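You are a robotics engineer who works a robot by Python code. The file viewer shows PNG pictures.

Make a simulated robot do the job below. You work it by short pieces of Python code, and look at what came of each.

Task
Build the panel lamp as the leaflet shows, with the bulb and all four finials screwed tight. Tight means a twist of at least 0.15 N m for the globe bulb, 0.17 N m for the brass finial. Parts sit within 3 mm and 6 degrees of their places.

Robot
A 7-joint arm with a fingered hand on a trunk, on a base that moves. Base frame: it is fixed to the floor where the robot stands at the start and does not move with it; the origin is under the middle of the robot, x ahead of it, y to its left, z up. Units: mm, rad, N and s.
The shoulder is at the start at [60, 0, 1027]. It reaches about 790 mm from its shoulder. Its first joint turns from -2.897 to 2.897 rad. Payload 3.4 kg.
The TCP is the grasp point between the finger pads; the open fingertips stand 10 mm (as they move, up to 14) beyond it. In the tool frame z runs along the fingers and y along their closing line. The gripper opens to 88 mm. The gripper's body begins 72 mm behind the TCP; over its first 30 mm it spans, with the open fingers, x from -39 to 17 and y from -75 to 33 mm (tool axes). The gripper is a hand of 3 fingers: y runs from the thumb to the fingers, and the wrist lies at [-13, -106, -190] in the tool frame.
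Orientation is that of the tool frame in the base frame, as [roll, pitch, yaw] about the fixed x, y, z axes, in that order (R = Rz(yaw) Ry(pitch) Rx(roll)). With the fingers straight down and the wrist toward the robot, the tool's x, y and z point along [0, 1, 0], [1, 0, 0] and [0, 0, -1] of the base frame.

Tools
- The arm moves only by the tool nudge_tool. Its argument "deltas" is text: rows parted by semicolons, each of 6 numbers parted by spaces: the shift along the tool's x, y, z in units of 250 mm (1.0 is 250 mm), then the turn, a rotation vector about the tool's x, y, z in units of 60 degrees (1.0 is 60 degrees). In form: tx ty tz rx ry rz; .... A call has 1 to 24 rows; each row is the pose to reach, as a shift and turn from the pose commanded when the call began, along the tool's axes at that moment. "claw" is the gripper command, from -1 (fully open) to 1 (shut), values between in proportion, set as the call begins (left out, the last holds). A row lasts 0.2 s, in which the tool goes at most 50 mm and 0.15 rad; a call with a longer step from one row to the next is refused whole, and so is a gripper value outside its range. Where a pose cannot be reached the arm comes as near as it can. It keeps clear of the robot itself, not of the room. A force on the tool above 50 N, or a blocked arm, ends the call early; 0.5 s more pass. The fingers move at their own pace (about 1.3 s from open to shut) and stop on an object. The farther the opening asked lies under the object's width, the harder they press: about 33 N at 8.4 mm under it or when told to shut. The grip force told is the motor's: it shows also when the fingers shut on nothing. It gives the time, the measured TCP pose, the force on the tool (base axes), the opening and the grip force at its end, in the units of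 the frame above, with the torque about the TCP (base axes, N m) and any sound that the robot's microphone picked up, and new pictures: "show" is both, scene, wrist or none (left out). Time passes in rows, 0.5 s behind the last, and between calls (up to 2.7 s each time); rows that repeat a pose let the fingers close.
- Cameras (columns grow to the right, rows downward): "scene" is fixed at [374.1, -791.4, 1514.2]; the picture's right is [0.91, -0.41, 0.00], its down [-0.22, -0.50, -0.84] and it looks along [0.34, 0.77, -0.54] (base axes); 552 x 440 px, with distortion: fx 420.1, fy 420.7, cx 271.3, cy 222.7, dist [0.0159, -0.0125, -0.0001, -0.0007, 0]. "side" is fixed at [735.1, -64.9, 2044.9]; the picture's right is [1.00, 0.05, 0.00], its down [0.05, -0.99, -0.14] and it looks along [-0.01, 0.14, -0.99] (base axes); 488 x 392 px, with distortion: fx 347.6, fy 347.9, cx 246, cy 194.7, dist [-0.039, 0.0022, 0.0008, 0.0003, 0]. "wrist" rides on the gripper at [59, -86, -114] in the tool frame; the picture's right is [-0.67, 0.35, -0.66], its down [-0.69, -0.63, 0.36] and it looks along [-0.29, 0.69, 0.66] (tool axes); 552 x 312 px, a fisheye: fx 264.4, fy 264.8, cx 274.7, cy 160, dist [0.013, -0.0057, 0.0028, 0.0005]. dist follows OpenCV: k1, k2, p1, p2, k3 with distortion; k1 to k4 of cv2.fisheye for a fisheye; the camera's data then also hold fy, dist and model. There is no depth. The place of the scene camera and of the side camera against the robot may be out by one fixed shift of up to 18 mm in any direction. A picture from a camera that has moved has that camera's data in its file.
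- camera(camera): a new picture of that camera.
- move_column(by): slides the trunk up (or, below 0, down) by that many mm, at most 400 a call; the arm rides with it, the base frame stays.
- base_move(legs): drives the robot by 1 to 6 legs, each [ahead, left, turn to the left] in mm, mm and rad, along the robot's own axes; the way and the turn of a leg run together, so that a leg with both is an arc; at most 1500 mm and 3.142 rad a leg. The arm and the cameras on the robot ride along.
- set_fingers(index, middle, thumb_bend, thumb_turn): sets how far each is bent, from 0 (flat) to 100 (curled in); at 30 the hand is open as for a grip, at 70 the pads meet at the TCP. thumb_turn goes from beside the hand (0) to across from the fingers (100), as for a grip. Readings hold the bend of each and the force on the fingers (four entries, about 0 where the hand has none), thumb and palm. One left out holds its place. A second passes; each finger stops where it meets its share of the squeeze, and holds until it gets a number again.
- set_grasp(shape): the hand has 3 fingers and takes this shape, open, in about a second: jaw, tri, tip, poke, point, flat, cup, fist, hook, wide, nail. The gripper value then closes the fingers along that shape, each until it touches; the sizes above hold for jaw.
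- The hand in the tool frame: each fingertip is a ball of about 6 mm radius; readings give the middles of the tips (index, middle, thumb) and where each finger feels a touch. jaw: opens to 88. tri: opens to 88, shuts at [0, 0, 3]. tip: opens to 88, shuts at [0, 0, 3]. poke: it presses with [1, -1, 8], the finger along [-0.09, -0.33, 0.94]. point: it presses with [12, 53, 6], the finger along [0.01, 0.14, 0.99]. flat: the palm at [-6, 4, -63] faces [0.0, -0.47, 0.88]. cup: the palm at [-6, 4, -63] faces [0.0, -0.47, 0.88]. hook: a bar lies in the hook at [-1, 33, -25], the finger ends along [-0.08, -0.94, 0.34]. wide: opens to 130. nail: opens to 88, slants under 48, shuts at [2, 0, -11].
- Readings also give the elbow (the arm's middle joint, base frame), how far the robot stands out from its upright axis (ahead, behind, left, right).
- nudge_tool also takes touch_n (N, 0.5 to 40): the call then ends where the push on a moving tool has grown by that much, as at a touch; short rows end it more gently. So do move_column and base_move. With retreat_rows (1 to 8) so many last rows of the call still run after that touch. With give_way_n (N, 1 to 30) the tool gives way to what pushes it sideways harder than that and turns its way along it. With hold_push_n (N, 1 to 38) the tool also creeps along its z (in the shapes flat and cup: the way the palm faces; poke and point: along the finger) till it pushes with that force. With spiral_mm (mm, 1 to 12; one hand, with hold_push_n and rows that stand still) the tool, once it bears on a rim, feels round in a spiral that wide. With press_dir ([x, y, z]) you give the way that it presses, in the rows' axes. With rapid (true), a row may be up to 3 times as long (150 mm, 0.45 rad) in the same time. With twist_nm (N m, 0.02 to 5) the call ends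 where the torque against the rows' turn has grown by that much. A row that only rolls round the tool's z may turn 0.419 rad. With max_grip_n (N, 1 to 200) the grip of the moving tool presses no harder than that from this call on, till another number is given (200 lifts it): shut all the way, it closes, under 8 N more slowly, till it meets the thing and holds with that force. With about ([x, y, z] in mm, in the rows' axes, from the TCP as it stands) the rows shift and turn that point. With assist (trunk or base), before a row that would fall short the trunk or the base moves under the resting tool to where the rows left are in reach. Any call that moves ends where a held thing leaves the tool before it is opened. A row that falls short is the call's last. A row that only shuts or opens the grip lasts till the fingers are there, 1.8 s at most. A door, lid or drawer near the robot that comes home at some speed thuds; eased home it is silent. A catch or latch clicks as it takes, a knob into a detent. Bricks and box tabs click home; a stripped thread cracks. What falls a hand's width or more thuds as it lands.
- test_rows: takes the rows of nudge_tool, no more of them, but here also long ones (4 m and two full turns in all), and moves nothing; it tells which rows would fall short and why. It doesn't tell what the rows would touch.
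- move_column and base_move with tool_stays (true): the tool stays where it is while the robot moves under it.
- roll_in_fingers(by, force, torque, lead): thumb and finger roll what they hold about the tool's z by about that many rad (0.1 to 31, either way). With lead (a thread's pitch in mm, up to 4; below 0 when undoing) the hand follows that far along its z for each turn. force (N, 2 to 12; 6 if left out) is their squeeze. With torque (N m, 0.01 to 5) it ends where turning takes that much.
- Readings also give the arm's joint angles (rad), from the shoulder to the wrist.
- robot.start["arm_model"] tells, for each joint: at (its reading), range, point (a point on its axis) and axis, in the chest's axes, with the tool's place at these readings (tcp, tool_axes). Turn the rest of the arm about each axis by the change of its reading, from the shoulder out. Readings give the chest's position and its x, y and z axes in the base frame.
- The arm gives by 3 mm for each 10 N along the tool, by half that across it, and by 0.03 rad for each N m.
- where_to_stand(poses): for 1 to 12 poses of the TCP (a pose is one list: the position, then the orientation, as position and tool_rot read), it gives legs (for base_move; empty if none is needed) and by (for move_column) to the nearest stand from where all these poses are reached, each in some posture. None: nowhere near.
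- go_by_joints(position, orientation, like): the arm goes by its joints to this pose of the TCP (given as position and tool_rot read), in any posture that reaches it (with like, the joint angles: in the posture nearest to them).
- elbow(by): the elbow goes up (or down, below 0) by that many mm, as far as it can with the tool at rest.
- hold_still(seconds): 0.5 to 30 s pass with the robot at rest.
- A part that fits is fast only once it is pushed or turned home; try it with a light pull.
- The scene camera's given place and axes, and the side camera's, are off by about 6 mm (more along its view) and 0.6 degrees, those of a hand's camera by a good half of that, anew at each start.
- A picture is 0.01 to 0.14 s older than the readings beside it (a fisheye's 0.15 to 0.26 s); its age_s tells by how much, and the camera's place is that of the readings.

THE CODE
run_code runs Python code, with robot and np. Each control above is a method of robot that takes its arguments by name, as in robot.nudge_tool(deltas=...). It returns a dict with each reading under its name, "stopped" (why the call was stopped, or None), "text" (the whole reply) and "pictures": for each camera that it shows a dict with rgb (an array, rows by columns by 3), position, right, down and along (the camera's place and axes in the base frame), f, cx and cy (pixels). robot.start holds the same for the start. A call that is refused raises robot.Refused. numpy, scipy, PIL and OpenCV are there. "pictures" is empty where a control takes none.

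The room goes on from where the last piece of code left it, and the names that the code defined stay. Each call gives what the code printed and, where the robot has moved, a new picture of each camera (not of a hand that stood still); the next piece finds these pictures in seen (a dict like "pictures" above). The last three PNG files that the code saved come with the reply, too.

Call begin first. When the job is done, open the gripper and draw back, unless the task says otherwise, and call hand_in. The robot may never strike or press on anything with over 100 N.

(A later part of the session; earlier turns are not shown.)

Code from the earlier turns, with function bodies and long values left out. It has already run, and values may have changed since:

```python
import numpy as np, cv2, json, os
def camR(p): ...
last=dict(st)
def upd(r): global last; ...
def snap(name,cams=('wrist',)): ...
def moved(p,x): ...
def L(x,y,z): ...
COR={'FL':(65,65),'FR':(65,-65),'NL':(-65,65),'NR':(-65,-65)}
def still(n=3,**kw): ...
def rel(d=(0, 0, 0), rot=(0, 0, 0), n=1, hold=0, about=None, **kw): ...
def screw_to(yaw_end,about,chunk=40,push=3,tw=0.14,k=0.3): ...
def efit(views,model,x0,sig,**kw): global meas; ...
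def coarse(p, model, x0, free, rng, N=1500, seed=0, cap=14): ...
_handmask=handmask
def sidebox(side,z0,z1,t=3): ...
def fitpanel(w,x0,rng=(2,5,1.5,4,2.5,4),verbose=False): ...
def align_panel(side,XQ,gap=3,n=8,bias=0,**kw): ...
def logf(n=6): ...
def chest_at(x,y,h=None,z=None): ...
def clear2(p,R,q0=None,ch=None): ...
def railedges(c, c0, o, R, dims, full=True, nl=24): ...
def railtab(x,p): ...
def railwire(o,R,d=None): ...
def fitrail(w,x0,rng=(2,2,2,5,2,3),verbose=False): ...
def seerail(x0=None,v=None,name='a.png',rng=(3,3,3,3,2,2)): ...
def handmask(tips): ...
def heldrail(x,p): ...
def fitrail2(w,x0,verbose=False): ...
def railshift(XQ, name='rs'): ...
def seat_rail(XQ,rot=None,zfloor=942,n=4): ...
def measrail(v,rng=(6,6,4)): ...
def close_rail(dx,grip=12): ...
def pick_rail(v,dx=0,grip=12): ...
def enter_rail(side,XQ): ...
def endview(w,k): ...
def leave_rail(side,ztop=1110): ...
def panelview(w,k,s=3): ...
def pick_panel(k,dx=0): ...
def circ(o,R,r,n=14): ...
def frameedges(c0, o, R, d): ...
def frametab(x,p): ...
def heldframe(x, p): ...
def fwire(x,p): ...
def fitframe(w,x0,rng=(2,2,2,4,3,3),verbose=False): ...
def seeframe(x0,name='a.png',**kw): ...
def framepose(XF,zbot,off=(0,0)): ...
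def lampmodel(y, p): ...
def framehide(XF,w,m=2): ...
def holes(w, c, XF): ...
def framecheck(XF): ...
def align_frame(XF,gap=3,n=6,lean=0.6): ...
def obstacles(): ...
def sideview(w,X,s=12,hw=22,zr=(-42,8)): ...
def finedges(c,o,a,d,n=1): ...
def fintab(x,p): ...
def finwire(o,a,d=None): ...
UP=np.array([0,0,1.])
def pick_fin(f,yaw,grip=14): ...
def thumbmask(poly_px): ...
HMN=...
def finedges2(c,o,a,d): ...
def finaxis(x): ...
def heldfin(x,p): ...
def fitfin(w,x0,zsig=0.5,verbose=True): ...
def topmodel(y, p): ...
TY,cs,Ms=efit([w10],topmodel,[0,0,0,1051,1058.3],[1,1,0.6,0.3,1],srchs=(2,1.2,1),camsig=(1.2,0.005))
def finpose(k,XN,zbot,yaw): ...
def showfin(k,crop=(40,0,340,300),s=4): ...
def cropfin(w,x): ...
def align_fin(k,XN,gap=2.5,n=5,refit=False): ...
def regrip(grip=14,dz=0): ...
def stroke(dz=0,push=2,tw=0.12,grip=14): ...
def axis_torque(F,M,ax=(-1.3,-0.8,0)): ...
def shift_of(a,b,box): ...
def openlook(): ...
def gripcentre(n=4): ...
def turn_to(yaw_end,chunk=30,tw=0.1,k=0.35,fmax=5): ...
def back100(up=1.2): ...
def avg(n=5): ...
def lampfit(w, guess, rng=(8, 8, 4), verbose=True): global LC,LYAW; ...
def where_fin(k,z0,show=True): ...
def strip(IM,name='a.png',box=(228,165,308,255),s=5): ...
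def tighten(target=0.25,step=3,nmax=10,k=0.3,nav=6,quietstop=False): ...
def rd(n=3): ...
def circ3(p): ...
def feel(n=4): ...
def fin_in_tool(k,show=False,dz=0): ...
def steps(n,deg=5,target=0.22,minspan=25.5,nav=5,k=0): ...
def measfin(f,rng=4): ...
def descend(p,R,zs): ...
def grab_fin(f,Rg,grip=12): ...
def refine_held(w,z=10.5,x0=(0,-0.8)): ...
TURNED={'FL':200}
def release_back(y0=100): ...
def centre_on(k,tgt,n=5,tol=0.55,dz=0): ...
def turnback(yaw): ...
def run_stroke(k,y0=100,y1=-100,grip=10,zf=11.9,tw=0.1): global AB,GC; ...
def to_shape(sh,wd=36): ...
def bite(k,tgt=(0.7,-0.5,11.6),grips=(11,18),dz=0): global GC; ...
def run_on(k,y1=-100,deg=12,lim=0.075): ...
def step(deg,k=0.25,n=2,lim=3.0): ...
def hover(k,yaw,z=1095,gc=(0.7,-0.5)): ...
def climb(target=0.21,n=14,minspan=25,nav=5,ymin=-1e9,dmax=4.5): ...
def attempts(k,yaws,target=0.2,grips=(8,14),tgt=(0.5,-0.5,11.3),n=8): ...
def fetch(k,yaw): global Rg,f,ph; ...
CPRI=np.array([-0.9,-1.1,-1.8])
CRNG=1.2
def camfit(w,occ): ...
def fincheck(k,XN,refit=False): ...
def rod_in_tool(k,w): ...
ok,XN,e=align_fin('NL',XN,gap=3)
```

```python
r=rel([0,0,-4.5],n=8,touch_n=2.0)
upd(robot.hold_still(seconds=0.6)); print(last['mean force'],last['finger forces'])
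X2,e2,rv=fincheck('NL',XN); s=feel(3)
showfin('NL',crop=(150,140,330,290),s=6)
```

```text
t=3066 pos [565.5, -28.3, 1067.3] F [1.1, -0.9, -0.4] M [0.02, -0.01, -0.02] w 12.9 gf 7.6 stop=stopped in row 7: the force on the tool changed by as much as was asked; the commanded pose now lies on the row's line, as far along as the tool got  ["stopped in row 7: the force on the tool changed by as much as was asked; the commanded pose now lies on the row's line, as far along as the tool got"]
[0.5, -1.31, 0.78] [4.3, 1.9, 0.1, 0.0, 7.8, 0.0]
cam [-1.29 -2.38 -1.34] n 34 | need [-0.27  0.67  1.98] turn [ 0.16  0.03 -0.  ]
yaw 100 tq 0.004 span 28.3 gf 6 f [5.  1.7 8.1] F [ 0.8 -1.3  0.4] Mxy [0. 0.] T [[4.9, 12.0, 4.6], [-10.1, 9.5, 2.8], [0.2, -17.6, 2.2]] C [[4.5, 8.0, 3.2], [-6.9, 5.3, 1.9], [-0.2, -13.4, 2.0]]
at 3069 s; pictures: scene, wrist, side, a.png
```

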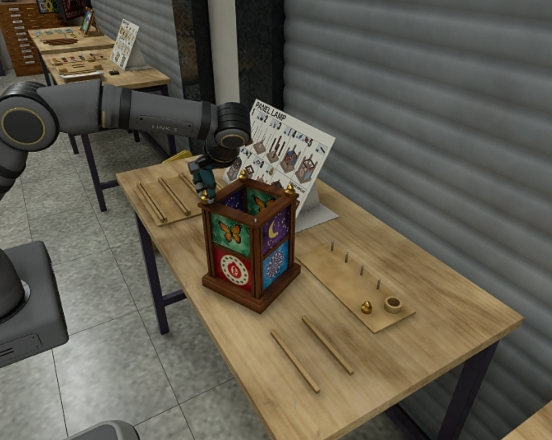

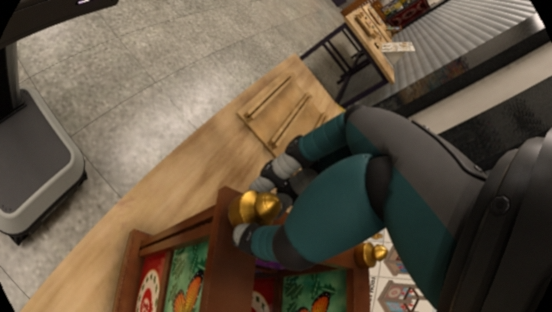

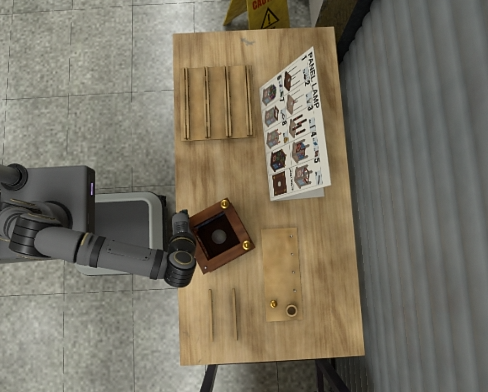

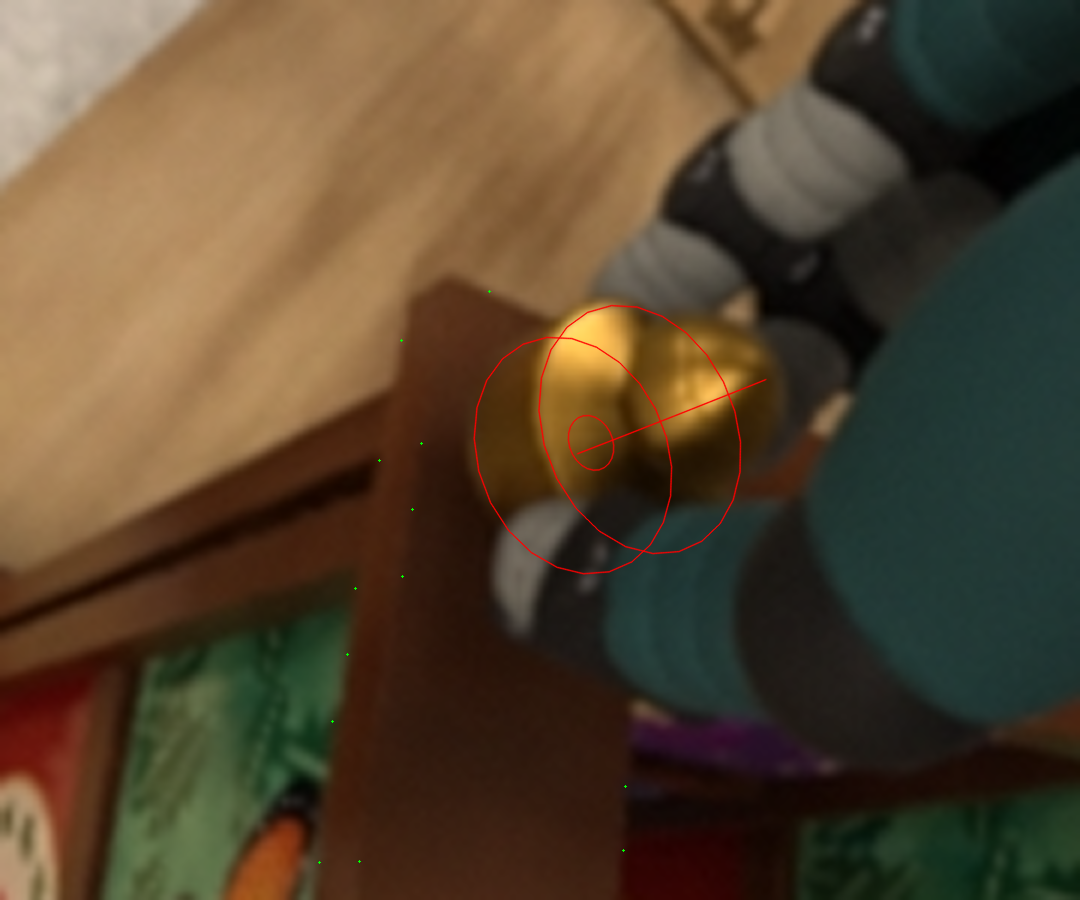

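```python
AB=[0.0,-2.5,8]
st=screw_to(-100,AB,chunk=33.4,push=2,tw=0.12,k=0.25); print(st)
s=feel(2)
if not st:
    rel([0,0,2.2],n=3,hold=4); s=feel(2)
    if s['F'][2]>-2: rel([0,0,0.8],n=1,hold=4); s=feel(2)
```

```text
t=3070 pos [566.5, -29.6, 1066.9] F [0.4, -3.0, 0.9] M [0.05, 0.0, 0.02] w 13.5 gf 9.4 stop=None [0.59, -3.22, 0.71] 
   yaw 66.4 [5.9, 1.6, 0.0, 0.0, 10.5, 0.1] [0.297, 0.37, -0.026, 1.576, 0.731, 1.161, -1.667]
t=3072 pos [566.3, -30.1, 1066.6] F [-0.6, -2.3, 1.9] M [0.01, 0.0, 0.02] w 13.5 gf 8.4 stop=None [-0.68, -2.84, 1.52] 
   yaw 33.3 [6.1, 1.9, 0.1, 0.0, 9.9, 0.0] [0.192, 0.162, -0.075, 1.857, 0.705, 0.723, -1.183]
t=3075 pos [566.2, -32.4, 1067.1] F [-2.4, -2.5, 1.5] M [0.02, -0.06, 0.07] w 13.6 gf 8.9 stop=None [-2.38, -2.91, 1.34] 
   yaw 0.0 [6.7, 1.1, 0.1, 0.0, 10.5, 0.0] [-0.04, 0.058, -0.152, 1.984, 0.019, 0.433, -0.017]
t=3077 pos [564.2, -34.0, 1067.4] F [-3.7, -1.9, 1.6] M [-0.02, -0.04, 0.06] w 13.0 gf 8.6 stop=None [-3.63, -1.43, 1.86] 
   yaw -33.3 [6.8, 1.3, 0.0, 0.1, 10.7, 0.0] [-0.244, 0.117, -0.192, 1.916, -0.66, 0.707, 1.169]
t=3079 pos [562.5, -33.3, 1066.8] F [-3.2, 0.8, 2.0] M [-0.02, 0.01, 0.01] w 12.9 gf 8.7 stop=None [-2.97, 0.65, 1.39] 
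   yaw -66.8 [7.3, 1.1, 0.0, 0.0, 10.4, 0.0] [-0.339, 0.302, -0.213, 1.682, -0.663, 1.141, 1.688]
t=3081 pos [562.4, -33.6, 1064.9] F [-2.5, 1.9, 1.0] M [0.05, -0.02, 0.05] w 14.0 gf 8.5 stop=None [-2.92, 2.26, 1.1] 
   yaw -100.0 [7.6, 2.4, 0.0, 0.0, 10.7, 0.0] [-0.339, 0.546, -0.265, 1.339, -0.476, 1.543, 2.025]
False
yaw -100 tq 0.026 span 27.5 gf 9 f [ 7.4  2.3 10.8] F [-3.2  2.   1.1] Mxy [ 0.   -0.01] T [[4.5, 11.8, 3.3], [-8.7, 8.8, 3.6], [0.9, -17.2, 1.6]] C [[5.2, 8.0, 2.9], [-6.2, 6.3, 2.8], [1.5, -14.0, 1.8]]
t=3083 pos [562.4, -33.5, 1065.4] F [-3.0, 2.6, -2.2] M [-0.04, 0.0, 0.02] w 14.0 gf 8.7 stop=None [-2.87, 1.8, -2.16] 
yaw -100 tq 0.026 span 27.5 gf 9 f [ 7.4  2.2 10.6] F [-2.7  1.9 -2.4] Mxy [-0.04 -0.01] T [[4.5, 11.8, 3.3], [-8.7, 8.8, 3.6], [0.9, -17.2, 1.6]] C [[4.8, 9.6, 3.2], [-6.2, 5.8, 3.3], [1.1, -14.2, 2.1]]
at 3084 s; pictures: scene, wrist, side
```

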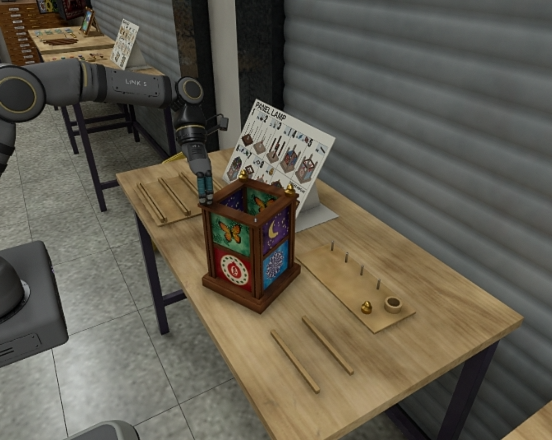

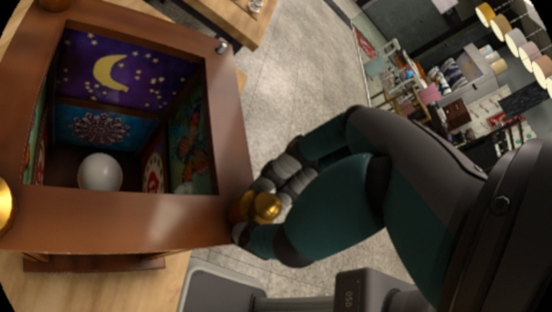

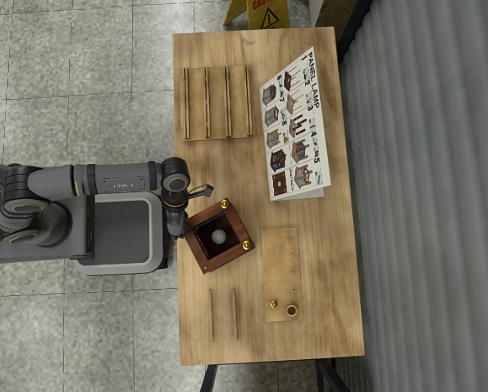

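```python
TURNED['NL']=200; GC=np.array([-0.3,-2.0])
rel([0,0,-1.0],n=1,hold=2)
release_back()
CPRI=np.array([-1.0,-1.3,-1.3])
for i in range(3):
    st,s=run_stroke('NL',zf=12.1)
    if st: break
    release_back()
```

```text
t=3085 pos [562.4, -33.5, 1065.2] F [-2.0, 2.1, -1.5] M [-0.01, 0.0, 0.02] w 13.9 gf 9.2 stop=None [-2.65, 1.82, -1.55] 
cam [-1.7 -2.  -2. ] n 34 rod in tool [-3.5  0.2 11.3] axis [ 0.01 -0.02 -1.  ] | finial [-3.6 -1. ] n 24
cam [-1.3 -1.7 -1.3] n 37 rod in tool [-0.3  1.1  8.7] axis [-0. -0. -1.] | finial [-0.4 -0.1] n 22
yaw 100 tq 0.033 span 29.6 gf 10 f [8.3 2.4 9.3] F [-2.   0.5 -0. ] Mxy [0.03 0.01] T [[4.6, 14.6, 3.4], [-10.1, 12.0, 2.3], [-0.3, -16.3, 0.7]] C [[2.8, 11.8, 3.1], [-6.1, 9.1, 3.0], [-0.2, -12.2, 1.9]]
  67:F[ 0.9 -0.6  1.1] Mz0.06 sp29  33:F[ 0.2 -2.7  0.1] Mz0.01 sp28  -1:F[-0.8 -3.6  0.7] Mz0.04 sp28  -34:F[-2.9 -0.8  0.2] Mz0.02 sp28  -67:F[-3.  -0.9 -0. ] Mz0.03 sp28  -100:F[-3.9  1.7  0.1] Mz0.01 sp28
yaw -100 tq 0.009 span 27.6 gf 10 f [ 7.5  2.  10.1] F [-2.9  1.9 -0.2] Mxy [-0.02 -0.01] T [[3.9, 14.6, 4.0], [-8.3, 9.9, 3.3], [-0.2, -15.4, 2.0]] C [[4.4, 10.4, 3.7], [-5.8, 7.9, 3.1], [0.2, -11.9, 2.2]]
turned 400
cam [-0.4 -1.1 -1.2] n 40 rod in tool [-2.2  2.3  9.8] axis [-0. -0. -1.] | finial [-2.3  1.1] n 22
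cam [-0.5 -1.6 -1.2] n 38 rod in tool [-1.7  1.1  9.6] axis [-0. -0. -1.] | finial [-1.8 -0.1] n 22
cam [-1.3 -1.7 -1.6] n 40 rod in tool [-0.2  0.4  9.1] axis [-0. -0. -1.] | finial [-0.3 -0.7] n 23
yaw 100 tq 0.006 span 30.9 gf 7 f [5.9 3.1 7.6] F [0.2 0.9 0.2] Mxy [-0.   -0.01] T [[4.7, 14.4, 3.5], [-9.3, 12.0, 3.1], [0.3, -17.7, 2.8]] C [[4.0, 10.4, 3.0], [-6.5, 8.2, 3.2], [1.5, -12.8, 3.1]]
  67:F[ 0.1 -1.2 -0.1] Mz0.01 sp30  33:F[-1.9 -2.9 -0.3] Mz0.01 sp30  0:F[-2.5 -1.3  0.4] Mz0.04 sp30  -34:F[-2.3  0.1  0.3] Mz0.02 sp28  -67:F[-2.1 -0.4  0.1] Mz0.02 sp29  -100:F[-2.2  1.6 -0.3] Mz0.02 sp28
yaw -100 tq 0.040 span 28.1 gf 10 f [6.4 4.4 9.5] F [-2.   1.4 -0.1] Mxy [-0.02 -0.  ] T [[6.2, 11.3, 2.8], [-8.9, 11.5, 3.0], [-0.6, -16.7, 2.3]] C [[3.7, 9.2, 2.8], [-7.3, 8.1, 3.0], [0.1, -13.0, 2.3]]
turned 600
cam [ 0.1 -1.3 -1.6] n 38 rod in tool [-2.1  1.  10.7] axis [-0.   -0.01 -1.  ] | finial [-2.2 -0.1] n 20
cam [-0.7 -0.9 -1.7] n 40 rod in tool [-0.7  0.3 10.4] axis [-0.   -0.01 -1.  ] | finial [-0.8 -0.7] n 22
yaw 100 tq 0.020 span 29.1 gf 10 f [8.1 2.9 9.6] F [-0.7  1.2  0. ] Mxy [-0.03  0.02] T [[5.3, 14.3, 3.2], [-10.3, 10.8, 2.4], [-1.0, -16.5, 1.8]] C [[4.0, 10.1, 3.2], [-7.0, 7.2, 3.2], [0.1, -11.5, 2.3]]
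  67:F[ 0.6 -1.1  0.2] Mz0.00 sp28  33:F[ 0.6 -2.7  0.2] Mz0.03 sp28  -0:F[-1.6 -3.8  0.1] Mz0.04 sp27  -34:F[-2.4 -2.2  0.4] Mz0.04 sp27  -67:F[-4.  -0.3  0. ] Mz0.03 sp27  -100:F[-3.6  1.1  0.2] Mz0.07 sp28
yaw -100 tq 0.020 span 27.5 gf 10 f [ 7.   2.7 10.6] F [-3.6  1.8 -0. ] Mxy [0.01 0.  ] T [[5.2, 13.2, 4.2], [-8.6, 9.9, 2.9], [0.8, -16.0, 3.5]] C [[4.8, 9.6, 3.0], [-6.9, 6.5, 3.0], [1.1, -13.0, 1.9]]
turned 799
at 3190 s; pictures: scene, wrist, side
```

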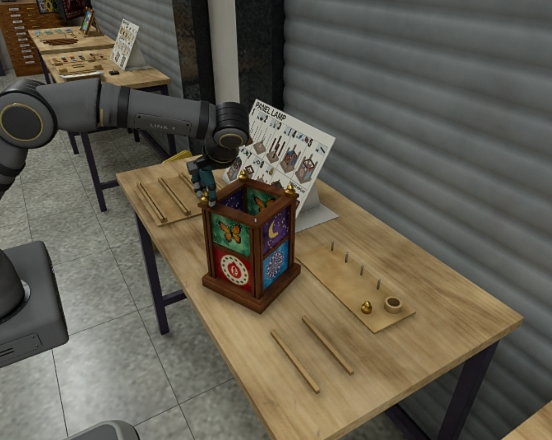

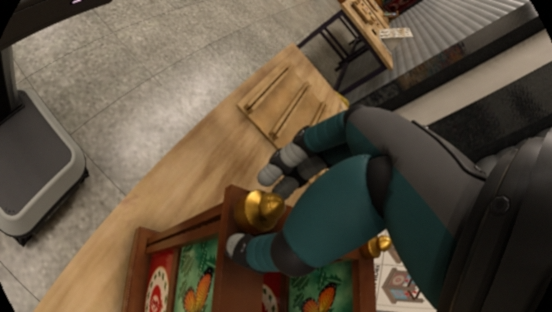

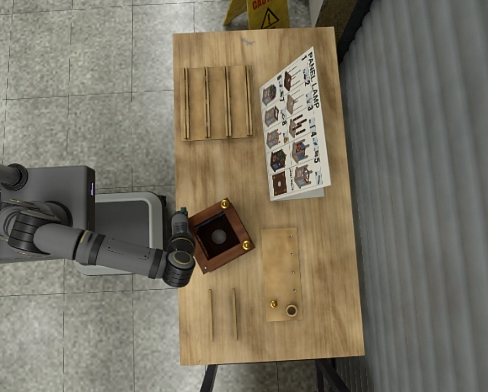

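```python
for i in range(3):
    st,s=run_stroke('NL',zf=12.0)
    if st: break
    release_back()
```

```text
cam [-1.4 -1.  -1.4] n 37 rod in tool [-1.9  1.9 10.9] axis [ 0. -0. -1.] | finial [-2.   0.8] n 21
cam [-0.7 -1.5 -1.9] n 36 rod in tool [-1.3  0.7 10.6] axis [ 0. -0. -1.] | finial [-1.5 -0.3] n 19
yaw 100 tq -0.010 span 30.1 gf 7 f [4.1 2.8 6.3] F [-0.2  0.3 -0.1] Mxy [-0.03  0.01] T [[4.2, 15.6, 2.6], [-9.0, 13.8, 3.0], [-0.2, -15.4, 2.9]] C [[3.0, 11.4, 3.2], [-6.0, 10.2, 3.3], [0.1, -11.7, 0.8]]
  66:F[ 1.1 -1.5 -0.1] Mz0.04 sp29  33:F[ 0.1 -1.5 -0.3] Mz0.02 sp29  0:F[-1.8 -0.8 -0.1] Mz-0.02 sp28  -34:F[-3.2 -1.  -0.2] Mz0.04 sp28  -67:F[-1.8 -1.1 -0.3] Mz-0.02 sp29  -100:F[-1.2  0.8  0. ] Mz0.02 sp29
yaw -100 tq 0.036 span 28.6 gf 10 f [5.7 2.4 9.2] F [-1.1  1.4  0. ] Mxy [-0.04  0.02] T [[4.1, 13.9, 2.9], [-9.9, 12.2, 3.6], [-0.2, -15.5, 2.2]] C [[3.8, 10.8, 2.7], [-6.8, 9.4, 2.8], [0.2, -10.9, 1.3]]
turned 999
cam [-0.8 -1.5 -1.5] n 38 rod in tool [-2.3  2.5 12.2] axis [-0. -0. -1.] | finial [-2.5  1.2] n 20
cam [-1.4 -1.6 -1.6] n 37 rod in tool [-0.3  0.2 10.2] axis [-0.   -0.01 -1.  ] | finial [-0.4 -0.9] n 20
yaw 100 tq 0.041 span 29.1 gf 7 f [4.  3.3 6.9] F [ 0.7 -0.6  0.8] Mxy [-0.01  0.  ] T [[5.2, 13.9, 2.2], [-9.0, 11.8, 3.7], [-0.9, -16.2, 2.8]] C [[3.1, 10.9, 3.5], [-7.1, 8.9, 4.1], [0.9, -12.1, 2.8]]
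  66:F[ 0.6 -3.3 -0.2] Mz0.00 sp29  33:F[ 0.  -2.8 -0. ] Mz0.06 sp29  -0:F[-2.  -2.8  0. ] Mz0.03 sp29  -34:F[-3.3  0.4 -0.1] Mz0.00 sp29  -67:F[-2.5  1.8  0. ] Mz0.03 sp29  -100:F[-0.9  1.9  0. ] Mz0.02 sp29
yaw -100 tq 0.015 span 28.8 gf 10 f [6.5 3.6 9.3] F [-1.2  2.1  0.1] Mxy [-0.01 -0.01] T [[6.3, 12.9, 3.7], [-9.5, 12.2, 4.1], [0.1, -16.2, 2.8]] C [[4.2, 10.8, 1.9], [-6.5, 9.4, 3.8], [-0.7, -11.9, 1.9]]
turned 1199
cam [-0.4 -1.4 -1. ] n 35 rod in tool [-2.7  1.6 12.5] axis [ 0.   -0.01 -1.  ] | finial [-2.8  0.9] n 18
cam [-1.4 -1.4 -1.8] n 35 rod in tool [-0.6 -0.  10.9] axis [-0. -0. -1.] | finial [-0.6 -1. ] n 21
yaw 100 tq 0.004 span 27.8 gf 10 f [5.2 2.4 9.3] F [ 0.2 -1.4  0.1] Mxy [-0.02  0.  ] T [[5.1, 13.4, 2.6], [-8.9, 11.0, 3.1], [0.0, -15.6, 2.1]] C [[4.0, 9.9, 3.1], [-7.0, 8.0, 2.9], [0.2, -12.1, 1.3]]
  67:F[ 0.7 -1.8 -0.2] Mz0.03 sp27  33:F[-2.  -3.9 -0.2] Mz0.06 sp27  -0:F[-2.1 -3.1  0.5] Mz0.04 sp28  -33:F[-2.2 -1.4  0.5] Mz0.01 sp27  -67:F[-4.1  1.8  0.3] Mz0.00 sp28  -100:F[-2.3  1.3  0.1] Mz0.03 sp27
yaw -100 tq 0.039 span 27.4 gf 10 f [ 6.1  2.8 10. ] F [-2.1  1.4 -0.2] Mxy [ 0.01 -0.02] T [[4.8, 12.1, 2.6], [-10.3, 10.9, 2.7], [-1.6, -15.9, 2.0]] C [[3.8, 10.2, 2.1], [-8.0, 7.6, 3.3], [-0.3, -11.6, 2.2]]
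turned 1399
at 3284 s; pictures: scene, wrist, side
```

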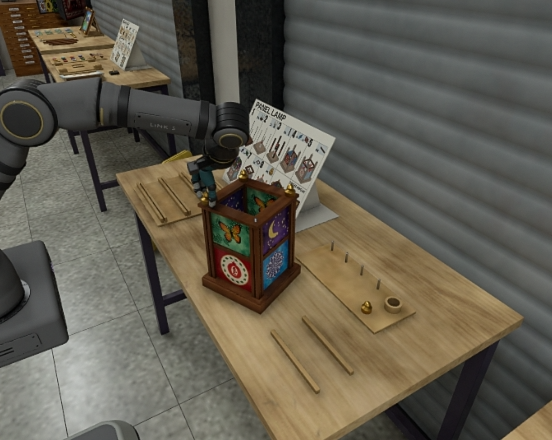

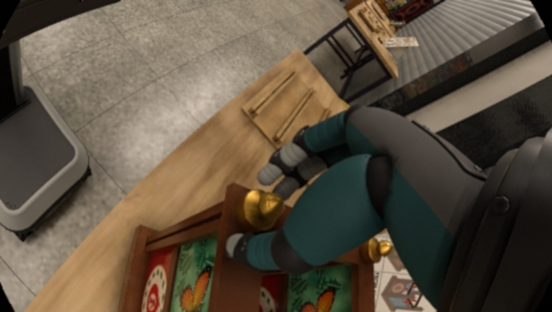

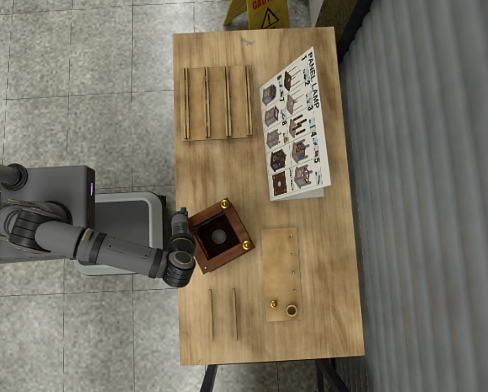

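```python
to_shape('tri')
if bite('NL',tgt=(0.3,-0.5,11.6),grips=(8,14)): st,s=run_on('NL',y1=-60,lim=0.085); print(TURNED)
```

```text
t=3285 pos [562.9, -32.1, 1079.7] F [0.0, 0.4, 0.8] M [0.0, 0.01, 0.01] w 35.0 gf 0.1 stop=None  
t=3290 pos [563.0, -30.2, 1067.8] F [-0.6, 0.8, -0.1] M [0.0, -0.02, 0.02] w 35.6 gf 0.1 stop=None  
cam [-1.  -1.9 -1.8] n 34 rod in tool [-2.5  0.9 15.6] axis [-0. -0. -1.] | finial [-2.7  0.2] n 24
cam [-0.5 -1.4 -1.9] n 35 rod in tool [ 0.5  1.2 12. ] axis [-0. -0. -1.] | finial [0.3 0.4] n 24
cam [-0.5 -1.3 -2.1] n 32 rod in tool [ 0.5  0.7 11.6] axis [-0.   -0.01 -1.  ] | finial [ 0.3 -0.2] n 24
yaw 100 tq 0.005 span 29.2 gf 3 f [2.2 1.5 2.9] F [ 0.4  0.7 -0. ] Mxy [-0.01 -0.02] T [[6.9, 14.3, 3.0], [-6.1, 11.2, 3.9], [0.1, -16.5, 1.9]] C [[5.9, 10.2, 3.2], [-3.1, 8.6, 3.2], [-0.1, -12.9, 0.9]]
centre [ 3.47 -1.31]
yaw 100 tq -0.017 span 28.6 gf 8 f [5.1 2.7 7.8] F [-0.3 -0.2 -0. ] Mxy [-0.    0.01] T [[6.8, 14.4, 2.9], [-8.2, 10.8, 3.5], [-0.4, -16.0, 1.7]] C [[5.9, 11.3, 2.5], [-5.0, 9.0, 2.5], [0.0, -11.7, 0.9]]
yaw 100 tq -0.024 span 27.8 gf 15 f [ 7.6  6.1 13.2] F [-0.6 -0.8  0.1] Mxy [-0.04 -0.01] T [[8.1, 12.8, 4.0], [-8.2, 10.8, 3.5], [-0.4, -16.0, 1.7]] C [[5.9, 11.2, 4.0], [-5.2, 9.2, 4.9], [-0.0, -12.1, 2.3]]
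yaw 88 tq 0.008 span 28.3 gf 10 f [ 6.6  3.3 10.3] F [ 0.6 -0.5 -0. ] Mxy [-0.03  0.02] T [[7.2, 13.0, 3.6], [-6.1, 11.2, 3.0], [-0.9, -16.2, 2.2]] C [[6.3, 10.0, 2.8], [-4.7, 7.9, 2.8], [0.2, -11.5, 1.5]]
yaw 76 tq 0.008 span 28.4 gf 14 f [ 9.   6.2 13.4] F [2.6 0.2 0.1] Mxy [-0.06 -0.02] T [[7.1, 14.3, 3.3], [-6.1, 11.2, 3.0], [0.3, -15.7, 1.5]] C [[6.9, 9.8, 3.9], [-3.6, 8.3, 5.0], [0.3, -11.8, 0.6]]
yaw 64 tq -0.013 span 27.4 gf 10 f [ 7.   3.3 10.3] F [ 1.3 -0.9  0.5] Mxy [-0.04  0.02] T [[6.3, 13.1, 3.7], [-6.4, 9.3, 2.8], [-0.1, -16.2, 3.1]] C [[7.1, 10.1, 3.7], [-5.0, 6.9, 3.1], [1.4, -12.4, 0.9]]
yaw 52 tq 0.027 span 28.4 gf 9 f [ 6.7  3.  10.3] F [ 0.  -1.2  0.3] Mxy [-0.06  0.  ] T [[6.3, 13.1, 3.7], [-7.0, 11.7, 3.8], [-1.4, -16.0, 2.1]] C [[7.1, 10.0, 4.0], [-5.0, 7.2, 4.1], [0.1, -12.0, 1.4]]
yaw 40 tq 0.007 span 28.4 gf 10 f [ 6.9  2.3 10. ] F [ 0.6 -1.3  0.2] Mxy [-0.07 -0.  ] T [[6.3, 13.1, 3.7], [-8.0, 11.0, 2.8], [-0.2, -16.4, 2.7]] C [[7.2, 9.8, 4.6], [-4.8, 7.3, 2.5], [-0.2, -11.9, 1.2]]
yaw 28 tq 0.034 span 27.8 gf 10 f [ 6.7  3.1 10.2] F [ 0.4 -1.5  0. ] Mxy [-0.04  0.  ] T [[6.3, 13.1, 3.7], [-6.8, 11.3, 3.8], [-1.6, -15.6, 2.3]] C [[7.1, 10.1, 4.5], [-5.3, 7.9, 3.0], [-0.1, -12.4, 0.7]]
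yaw 16 tq 0.054 span 27.0 gf 14 f [ 8.6  4.9 14.2] F [-0.5 -2.8 -0. ] Mxy [-0.07  0.01] T [[6.3, 13.1, 3.7], [-6.8, 11.3, 3.8], [0.0, -14.8, 2.2]] C [[5.6, 10.0, 3.8], [-3.8, 8.0, 4.0], [-0.4, -12.0, 1.0]]
yaw 4 tq 0.056 span 27.6 gf 14 f [ 8.1  4.4 14.8] F [-2.5 -1.7 -0.1] Mxy [-0.05  0.01] T [[6.3, 13.1, 3.7], [-7.3, 10.2, 3.5], [0.1, -16.0, 1.7]] C [[6.1, 9.9, 4.1], [-4.6, 7.0, 3.0], [0.0, -11.8, 0.6]]
yaw -8 tq 0.075 span 27.2 gf 14 f [ 8.3  4.2 14.7] F [-2.3 -0.3 -0.3] Mxy [-0.06 -0.  ] T [[6.3, 13.1, 3.7], [-7.6, 11.1, 3.8], [-0.6, -15.1, 2.0]] C [[6.3, 10.1, 4.2], [-4.8, 7.0, 3.1], [0.1, -12.4, 0.6]]
yaw -20 tq 0.108 span 26.5 gf 14 f [ 8.6  3.1 14.8] F [-2.5  0.7 -0.1] Mxy [-0.04  0.02] T [[6.3, 13.1, 3.7], [-8.0, 9.8, 3.1], [0.5, -15.0, 2.1]] C [[6.1, 10.1, 3.7], [-5.1, 7.2, 2.7], [0.7, -12.5, 0.9]]
stop None
{'FL': np.float64(1469.2453289923399), 'NL': np.float64(1519.023165626282)}
at 3333 s; pictures: scene, wrist, side
```

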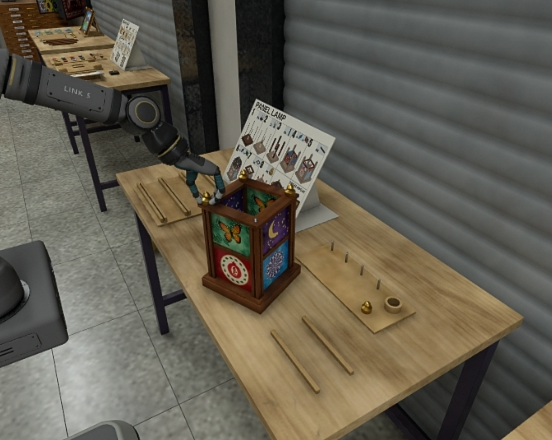

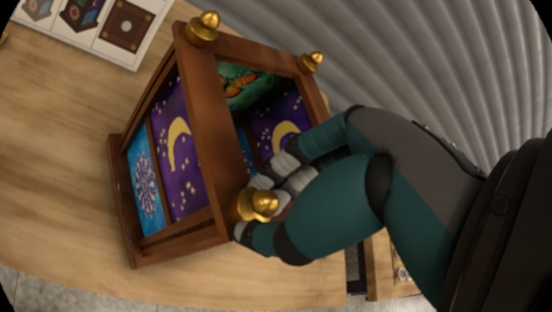

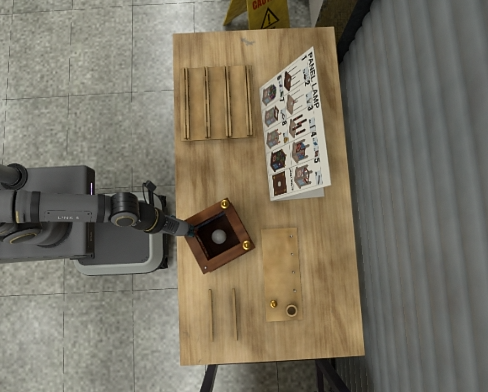

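```python
still(3,claw=1,max_grip_n=16.5)
s,ok=climb(0.21,n=14,dmax=5.5,minspan=24.5)
```

```text
yaw -20 tq 0.042 span 26.9 gf 17 f [ 9.7  4.5 17.3] F [-3.6  0.2 -0. ] Mxy [-0.06 -0.01] T [[8.4, 13.4, 4.0], [-7.7, 10.3, 3.2], [0.5, -15.0, 2.1]] C [[6.7, 10.0, 2.8], [-5.1, 5.7, 2.9], [0.7, -11.9, 0.9]]
yaw -25 tq 0.084 span 25.8 gf 17 f [10.5  5.2 16.5] F [-0.6 -0.4  0. ] Mxy [-0.07 -0.01] T [[8.1, 13.2, 4.0], [-7.2, 9.4, 3.2], [-0.2, -14.5, 1.3]] C [[6.6, 10.2, 2.9], [-5.5, 6.8, 3.3], [0.5, -12.0, 1.0]]
yaw -31 tq 0.118 span 26.2 gf 16 f [ 9.8  4.6 16.9] F [-2.4 -0.3  0.2] Mxy [-0.06 -0.  ] T [[7.6, 12.8, 3.9], [-7.7, 9.9, 2.4], [1.3, -14.9, 2.4]] C [[6.3, 10.0, 2.9], [-6.0, 6.8, 2.9], [1.1, -11.7, 1.2]]
yaw -36 tq 0.102 span 26.9 gf 17 f [11.1  5.4 17. ] F [-1.  -0.9  0. ] Mxy [-0.11  0.02] T [[7.6, 12.8, 3.9], [-7.7, 9.9, 2.4], [-1.3, -15.5, 1.6]] C [[6.1, 10.0, 3.4], [-5.9, 7.0, 2.9], [0.2, -11.7, 0.8]]
yaw -42 tq 0.135 span 26.5 gf 16 f [11.3  4.8 17.9] F [-2.  -0.3  0.1] Mxy [-0.08  0.01] T [[7.2, 13.1, 2.8], [-7.7, 9.9, 2.4], [-1.2, -15.0, 2.3]] C [[6.0, 9.9, 3.0], [-5.9, 7.1, 2.9], [0.4, -11.9, 0.2]]
yaw -47 tq 0.138 span 25.7 gf 17 f [10.9  4.9 17.5] F [-2.8 -1.4  0.1] Mxy [-0.03  0.  ] T [[7.2, 13.1, 2.8], [-7.7, 9.9, 2.4], [0.2, -14.2, 2.1]] C [[5.9, 10.0, 2.8], [-6.1, 7.0, 2.8], [0.6, -12.1, 1.0]]
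yaw -53 tq 0.141 span 25.7 gf 17 f [11.1  4.8 17.9] F [-3.  -0.4  0.1] Mxy [-0.05  0.01] T [[6.8, 13.2, 3.0], [-7.7, 9.8, 2.6], [0.2, -14.2, 2.1]] C [[5.9, 10.3, 3.0], [-6.0, 7.2, 2.9], [0.7, -11.7, 1.3]]
yaw -58 tq 0.118 span 25.5 gf 16 f [11.4  4.1 18.2] F [-2.6  0.3  0.1] Mxy [-0.09  0.01] T [[7.1, 13.0, 3.2], [-7.8, 9.6, 3.2], [0.2, -14.2, 2.1]] C [[6.6, 10.0, 3.3], [-4.9, 6.6, 3.0], [0.8, -11.8, 0.9]]
yaw -63 tq 0.169 span 25.9 gf 17 f [12.5  4.8 19.5] F [-3.1  0.5  0.1] Mxy [-0.08  0.01] T [[7.8, 12.3, 2.8], [-7.8, 9.6, 3.2], [-0.5, -14.9, 2.1]] C [[6.2, 10.1, 3.0], [-4.5, 7.1, 2.8], [0.6, -11.7, 0.0]]
yaw -67 tq 0.176 span 25.8 gf 16 f [13.   4.9 19.2] F [-3.3 -0.4 -0. ] Mxy [-0.08  0.01] T [[7.6, 12.2, 3.4], [-7.8, 9.6, 3.2], [-0.3, -14.9, 2.3]] C [[7.2, 10.2, 2.8], [-4.0, 7.1, 3.4], [1.0, -12.0, 0.8]]
yaw -70 tq 0.188 span 26.0 gf 16 f [13.   4.5 19.1] F [-3.2  0.1  0. ] Mxy [-0.09  0.01] T [[8.2, 12.5, 2.8], [-7.8, 9.6, 3.2], [-0.3, -14.9, 2.3]] C [[7.1, 10.0, 3.2], [-3.9, 6.9, 3.8], [0.9, -11.8, 0.9]]
yaw -73 tq -0.036 span 19.7 gf 17 f [ 9.5  4.  13.3] F [-3.3  1.1 -0. ] Mxy [-0.05 -0.01] T [[7.4, 11.1, 2.7], [-8.4, 4.8, 1.8], [0.3, -11.7, 2.1]] C [[6.9, 10.5, 3.0], [-4.6, 2.5, 5.7], [0.3, -11.0, 1.2]]
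best 0.188
at 3374 s; pictures: scene, wrist, side
```

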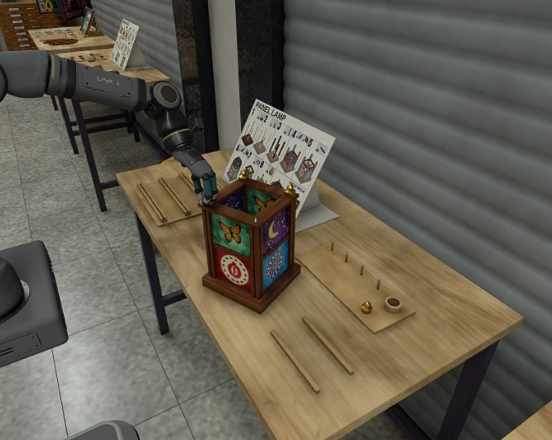

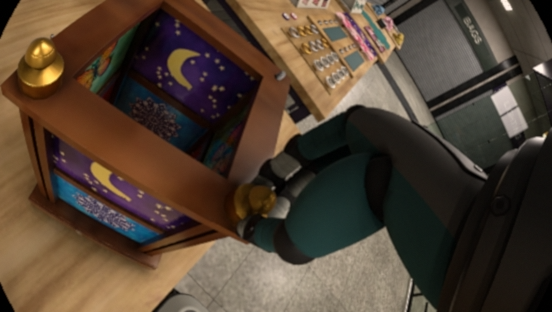

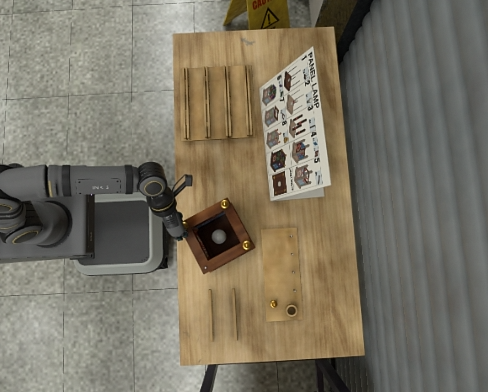

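```python
CRNG=2.5
s,ok=attempts('NL',(-42,),target=0.205,grips=(8,15),tgt=(0.2,-0.5,11.1),n=9)
```

```text
cam [-1.1 -3.3 -1.3] n 147 rod in tool [ 5.8 -3.2 12.2] axis [-0.01  0.01 -1.  ] | finial [ 5.1 -2.2] n 31
cam [-0.8 -3.2 -1.8] n 141 rod in tool [ 1.4 -2.2 11.2] axis [-0.01  0.01 -1.  ] | finial [ 0.7 -0.9] n 33
yaw -42 tq -0.012 span 29.6 gf 4 f [2.5 1.2 3.4] F [-0.2  0.  -0. ] Mxy [-0.02  0.  ] T [[7.6, 14.1, 3.9], [-7.8, 11.8, 2.4], [-0.5, -16.7, 3.1]] C [[6.0, 10.0, 3.9], [-4.7, 9.0, 1.9], [-0.1, -12.0, 1.1]]
centre [ 1.75 -0.76]
yaw -42 tq 0.006 span 29.2 gf 9 f [5.6 2.7 7.7] F [-0.4 -0.1 -0.2] Mxy [-0.02  0.  ] T [[7.3, 13.7, 3.4], [-7.8, 11.8, 2.4], [0.8, -16.5, 3.0]] C [[6.4, 10.2, 3.8], [-4.8, 9.3, 3.0], [-0.1, -11.9, 2.0]]
yaw -42 tq -0.038 span 29.1 gf 15 f [ 8.8  7.3 15.8] F [-1.1  0.2 -0. ] Mxy [-0.04 -0.01] T [[7.3, 13.3, 3.3], [-7.4, 11.0, 3.0], [0.9, -16.9, 3.3]] C [[6.0, 10.0, 2.8], [-3.9, 8.9, 5.0], [0.6, -12.2, 1.9]]
yaw -42 tq -0.015 span 27.6 gf 15 f [ 8.9  7.  15.7] F [-1.1  0.3 -0.1] Mxy [-0.05 -0.02] T [[7.3, 13.3, 3.3], [-7.4, 11.0, 3.0], [1.3, -15.4, 3.1]] C [[6.1, 9.9, 3.1], [-4.2, 9.1, 5.3], [1.2, -12.0, 2.1]]
yaw -46 tq 0.018 span 28.6 gf 11 f [ 9.   3.6 12.8] F [-1.4 -0.8  0.1] Mxy [-0.05  0.01] T [[7.6, 13.2, 3.9], [-6.6, 11.7, 3.8], [0.4, -16.1, 3.3]] C [[7.3, 9.9, 3.6], [-4.4, 8.5, 3.3], [0.6, -12.2, 1.2]]
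yaw -51 tq 0.069 span 28.5 gf 14 f [ 9.2  5.8 15.7] F [-2.4 -0.9 -0. ] Mxy [-0.03  0.01] T [[6.6, 12.7, 3.7], [-7.1, 11.3, 4.0], [-0.5, -16.5, 2.4]] C [[5.9, 9.8, 3.0], [-4.9, 7.9, 3.8], [-0.1, -12.0, 0.8]]
yaw -55 tq 0.107 span 27.2 gf 16 f [10.1  4.5 16.6] F [-2.5 -0.6 -0. ] Mxy [-0.05  0.02] T [[7.0, 12.5, 2.5], [-7.7, 11.5, 4.0], [-1.2, -15.2, 2.9]] C [[6.0, 10.2, 3.0], [-6.0, 7.9, 3.4], [0.5, -12.0, 1.1]]
yaw -60 tq 0.162 span 27.6 gf 15 f [11.7  5.2 17.2] F [-0.9 -1.5 -0. ] Mxy [-0.07  0.  ] T [[7.6, 12.7, 3.5], [-8.3, 12.2, 3.6], [-0.4, -15.2, 1.6]] C [[6.0, 10.3, 3.0], [-5.8, 8.1, 4.2], [0.2, -12.1, 1.0]]
yaw -63 tq 0.197 span 26.8 gf 15 f [11.1  4.8 17.8] F [-2.6 -0.5  0. ] Mxy [-0.07  0.02] T [[7.6, 12.7, 3.5], [-8.4, 10.5, 4.2], [-0.1, -15.2, 1.2]] C [[5.7, 10.1, 2.7], [-5.8, 7.9, 3.8], [0.3, -11.9, 1.0]]
yaw -66 tq 0.187 span 27.6 gf 15 f [10.4  5.9 17. ] F [-3.3 -1.6 -0.1] Mxy [-0.04  0.01] T [[6.9, 13.3, 3.1], [-7.0, 11.6, 2.5], [-0.1, -15.2, 1.2]] C [[6.3, 10.3, 3.0], [-6.2, 7.9, 2.9], [1.2, -12.2, 1.2]]
yaw -68 tq 0.201 span 27.6 gf 15 f [10.3  5.5 17.2] F [-3.  -0.7 -0.1] Mxy [-0.03  0.02] T [[6.9, 13.3, 3.1], [-7.0, 11.6, 2.5], [-0.1, -15.2, 1.2]] C [[5.9, 10.0, 3.1], [-6.0, 8.0, 3.3], [1.0, -11.8, 2.4]]
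yaw -70 tq 0.209 span 27.6 gf 14 f [10.4  5.4 17.3] F [-3.  -0.6  0. ] Mxy [-0.01  0.02] T [[6.9, 13.3, 3.1], [-7.0, 11.6, 2.5], [-0.1, -15.2, 1.2]] C [[6.0, 10.0, 3.2], [-5.9, 7.7, 2.8], [0.9, -12.0, 2.2]]
yaw -70 tq 0.192 span 27.4 gf 15 f [10.2  5.2 17.2] F [-3.1 -0.5  0.1] Mxy [-0.02  0.01] T [[7.3, 13.0, 3.4], [-7.0, 11.6, 2.5], [-0.1, -15.1, 1.5]] C [[6.4, 9.7, 3.1], [-6.1, 7.9, 2.8], [1.1, -12.2, 1.9]]
yaw -73 tq 0.177 span 26.5 gf 15 f [10.9  4.3 16.7] F [-3.1 -0.5 -0.2] Mxy [-0.04 -0.01] T [[7.8, 13.0, 3.2], [-7.8, 11.0, 2.9], [0.2, -14.5, 2.4]] C [[6.9, 10.2, 3.1], [-6.2, 8.5, 3.0], [0.9, -12.0, 2.2]]
best 0.209
at 3428 s; pictures: scene, wrist, side
```

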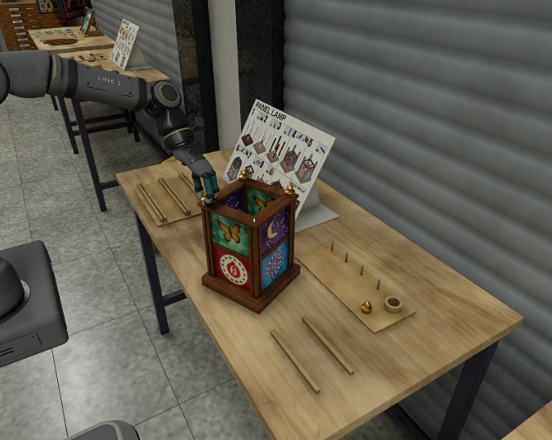

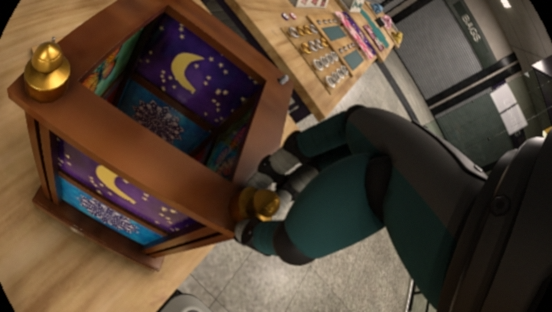

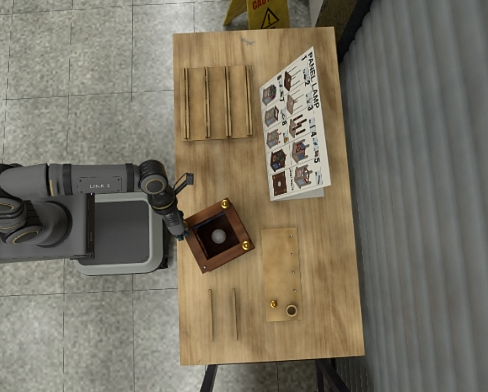

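```python
s,ok=climb(0.21,n=4,dmax=3,minspan=25)
```

```text
yaw -73 tq 0.184 span 26.6 gf 15 f [11.   4.1 16.6] F [-2.9 -0.1  0.1] Mxy [-0.06  0.01] T [[7.5, 13.3, 2.8], [-8.0, 10.8, 3.0], [0.3, -14.5, 2.2]] C [[7.2, 10.2, 2.9], [-6.0, 8.3, 3.1], [0.9, -11.8, 2.1]]
yaw -76 tq 0.176 span 26.4 gf 15 f [12.3  4.1 17.3] F [-3.   0.9  0.1] Mxy [-0.03 -0.02] T [[8.2, 13.2, 2.8], [-7.8, 10.5, 3.4], [0.2, -14.5, 2.4]] C [[7.2, 10.1, 2.8], [-5.0, 8.4, 4.0], [0.8, -12.1, 1.6]]
yaw -78 tq 0.179 span 27.3 gf 15 f [13.5  2.8 17.3] F [-1.9  1.  -0. ] Mxy [-0.06  0.01] T [[7.5, 13.1, 2.4], [-8.8, 11.1, 2.1], [-0.2, -15.2, 2.0]] C [[6.9, 10.0, 2.9], [-4.9, 8.2, 3.3], [1.1, -12.0, 2.1]]
yaw -81 tq 0.153 span 27.2 gf 15 f [14.8  6.  17. ] F [-3.3  0.1  0.2] Mxy [-0.06 -0.02] T [[7.5, 13.1, 2.4], [-7.6, 10.4, 3.8], [-1.0, -15.4, 1.8]] C [[7.2, 11.0, 2.8], [-3.6, 8.1, 6.1], [0.9, -12.2, 1.1]]
yaw -84 tq 0.188 span 27.3 gf 15 f [14.5  4.5 17.4] F [-3.  -0.2  0.1] Mxy [-0.06  0.01] T [[8.1, 13.1, 2.6], [-7.4, 10.7, 3.8], [-1.0, -15.4, 1.8]] C [[7.0, 10.7, 2.7], [-3.9, 7.8, 5.3], [1.1, -12.0, 2.0]]
best 0.188
at 3444 s; pictures: scene, wrist, side
```

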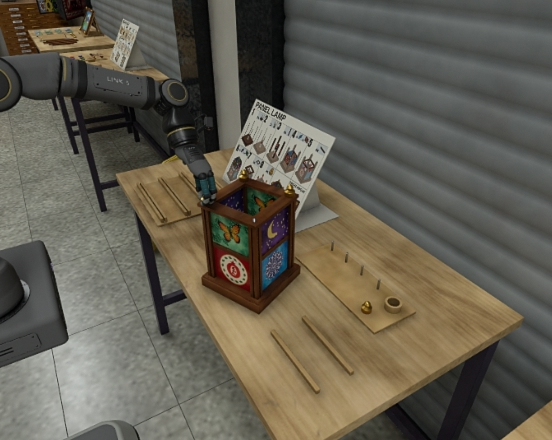

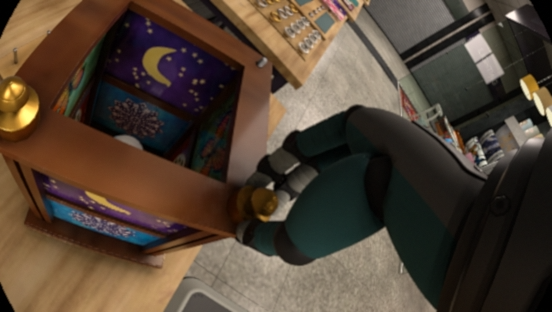

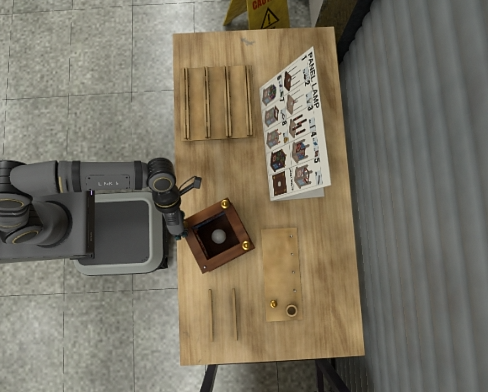

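```python
s,ok=attempts('NL',(-38,),target=0.21,grips=(8,17),tgt=(0.0,-0.5,11.0),n=9)
```

```text
cam [-1.4 -4.1 -1.1] n 138 rod in tool [ 2.7  0.3 12.5] axis [-0.01  0.01 -1.  ] | finial [1.9 1.7] n 30
cam [-0.9 -3.7 -1.4] n 135 rod in tool [ 0.6 -1.9 11.1] axis [-0.01  0.01 -1.  ] | finial [-0.6 -1.3] n 18
cam [-2.1 -4.4 -1. ] n 140 rod in tool [ 1.4 -1.5 10.8] axis [-0.01  0.01 -1.  ] | finial [ 0.3 -0.7] n 25
yaw -38 tq -0.026 span 27.4 gf 2 f [2.5 0.9 2.3] F [1.2 0.6 0.2] Mxy [0.02 0.  ] T [[7.1, 11.4, 4.5], [-6.9, 13.5, 3.2], [-0.1, -15.0, 3.3]] C [[6.9, 9.4, 3.8], [-5.9, 8.6, 2.1], [-0.3, -12.2, 2.0]]
centre [-0.37 -0.52]
yaw -38 tq -0.026 span 24.8 gf 8 f [4.  2.8 7.2] F [ 0.8  0.6 -0.2] Mxy [0.01 0.01] T [[8.0, 10.2, 4.0], [-7.6, 11.5, 2.2], [0.3, -13.9, 1.7]] C [[8.0, 8.8, 4.4], [-5.1, 9.3, 4.8], [0.1, -12.0, 2.3]]
poor bite
at 3460 s; pictures: scene, wrist, side
```

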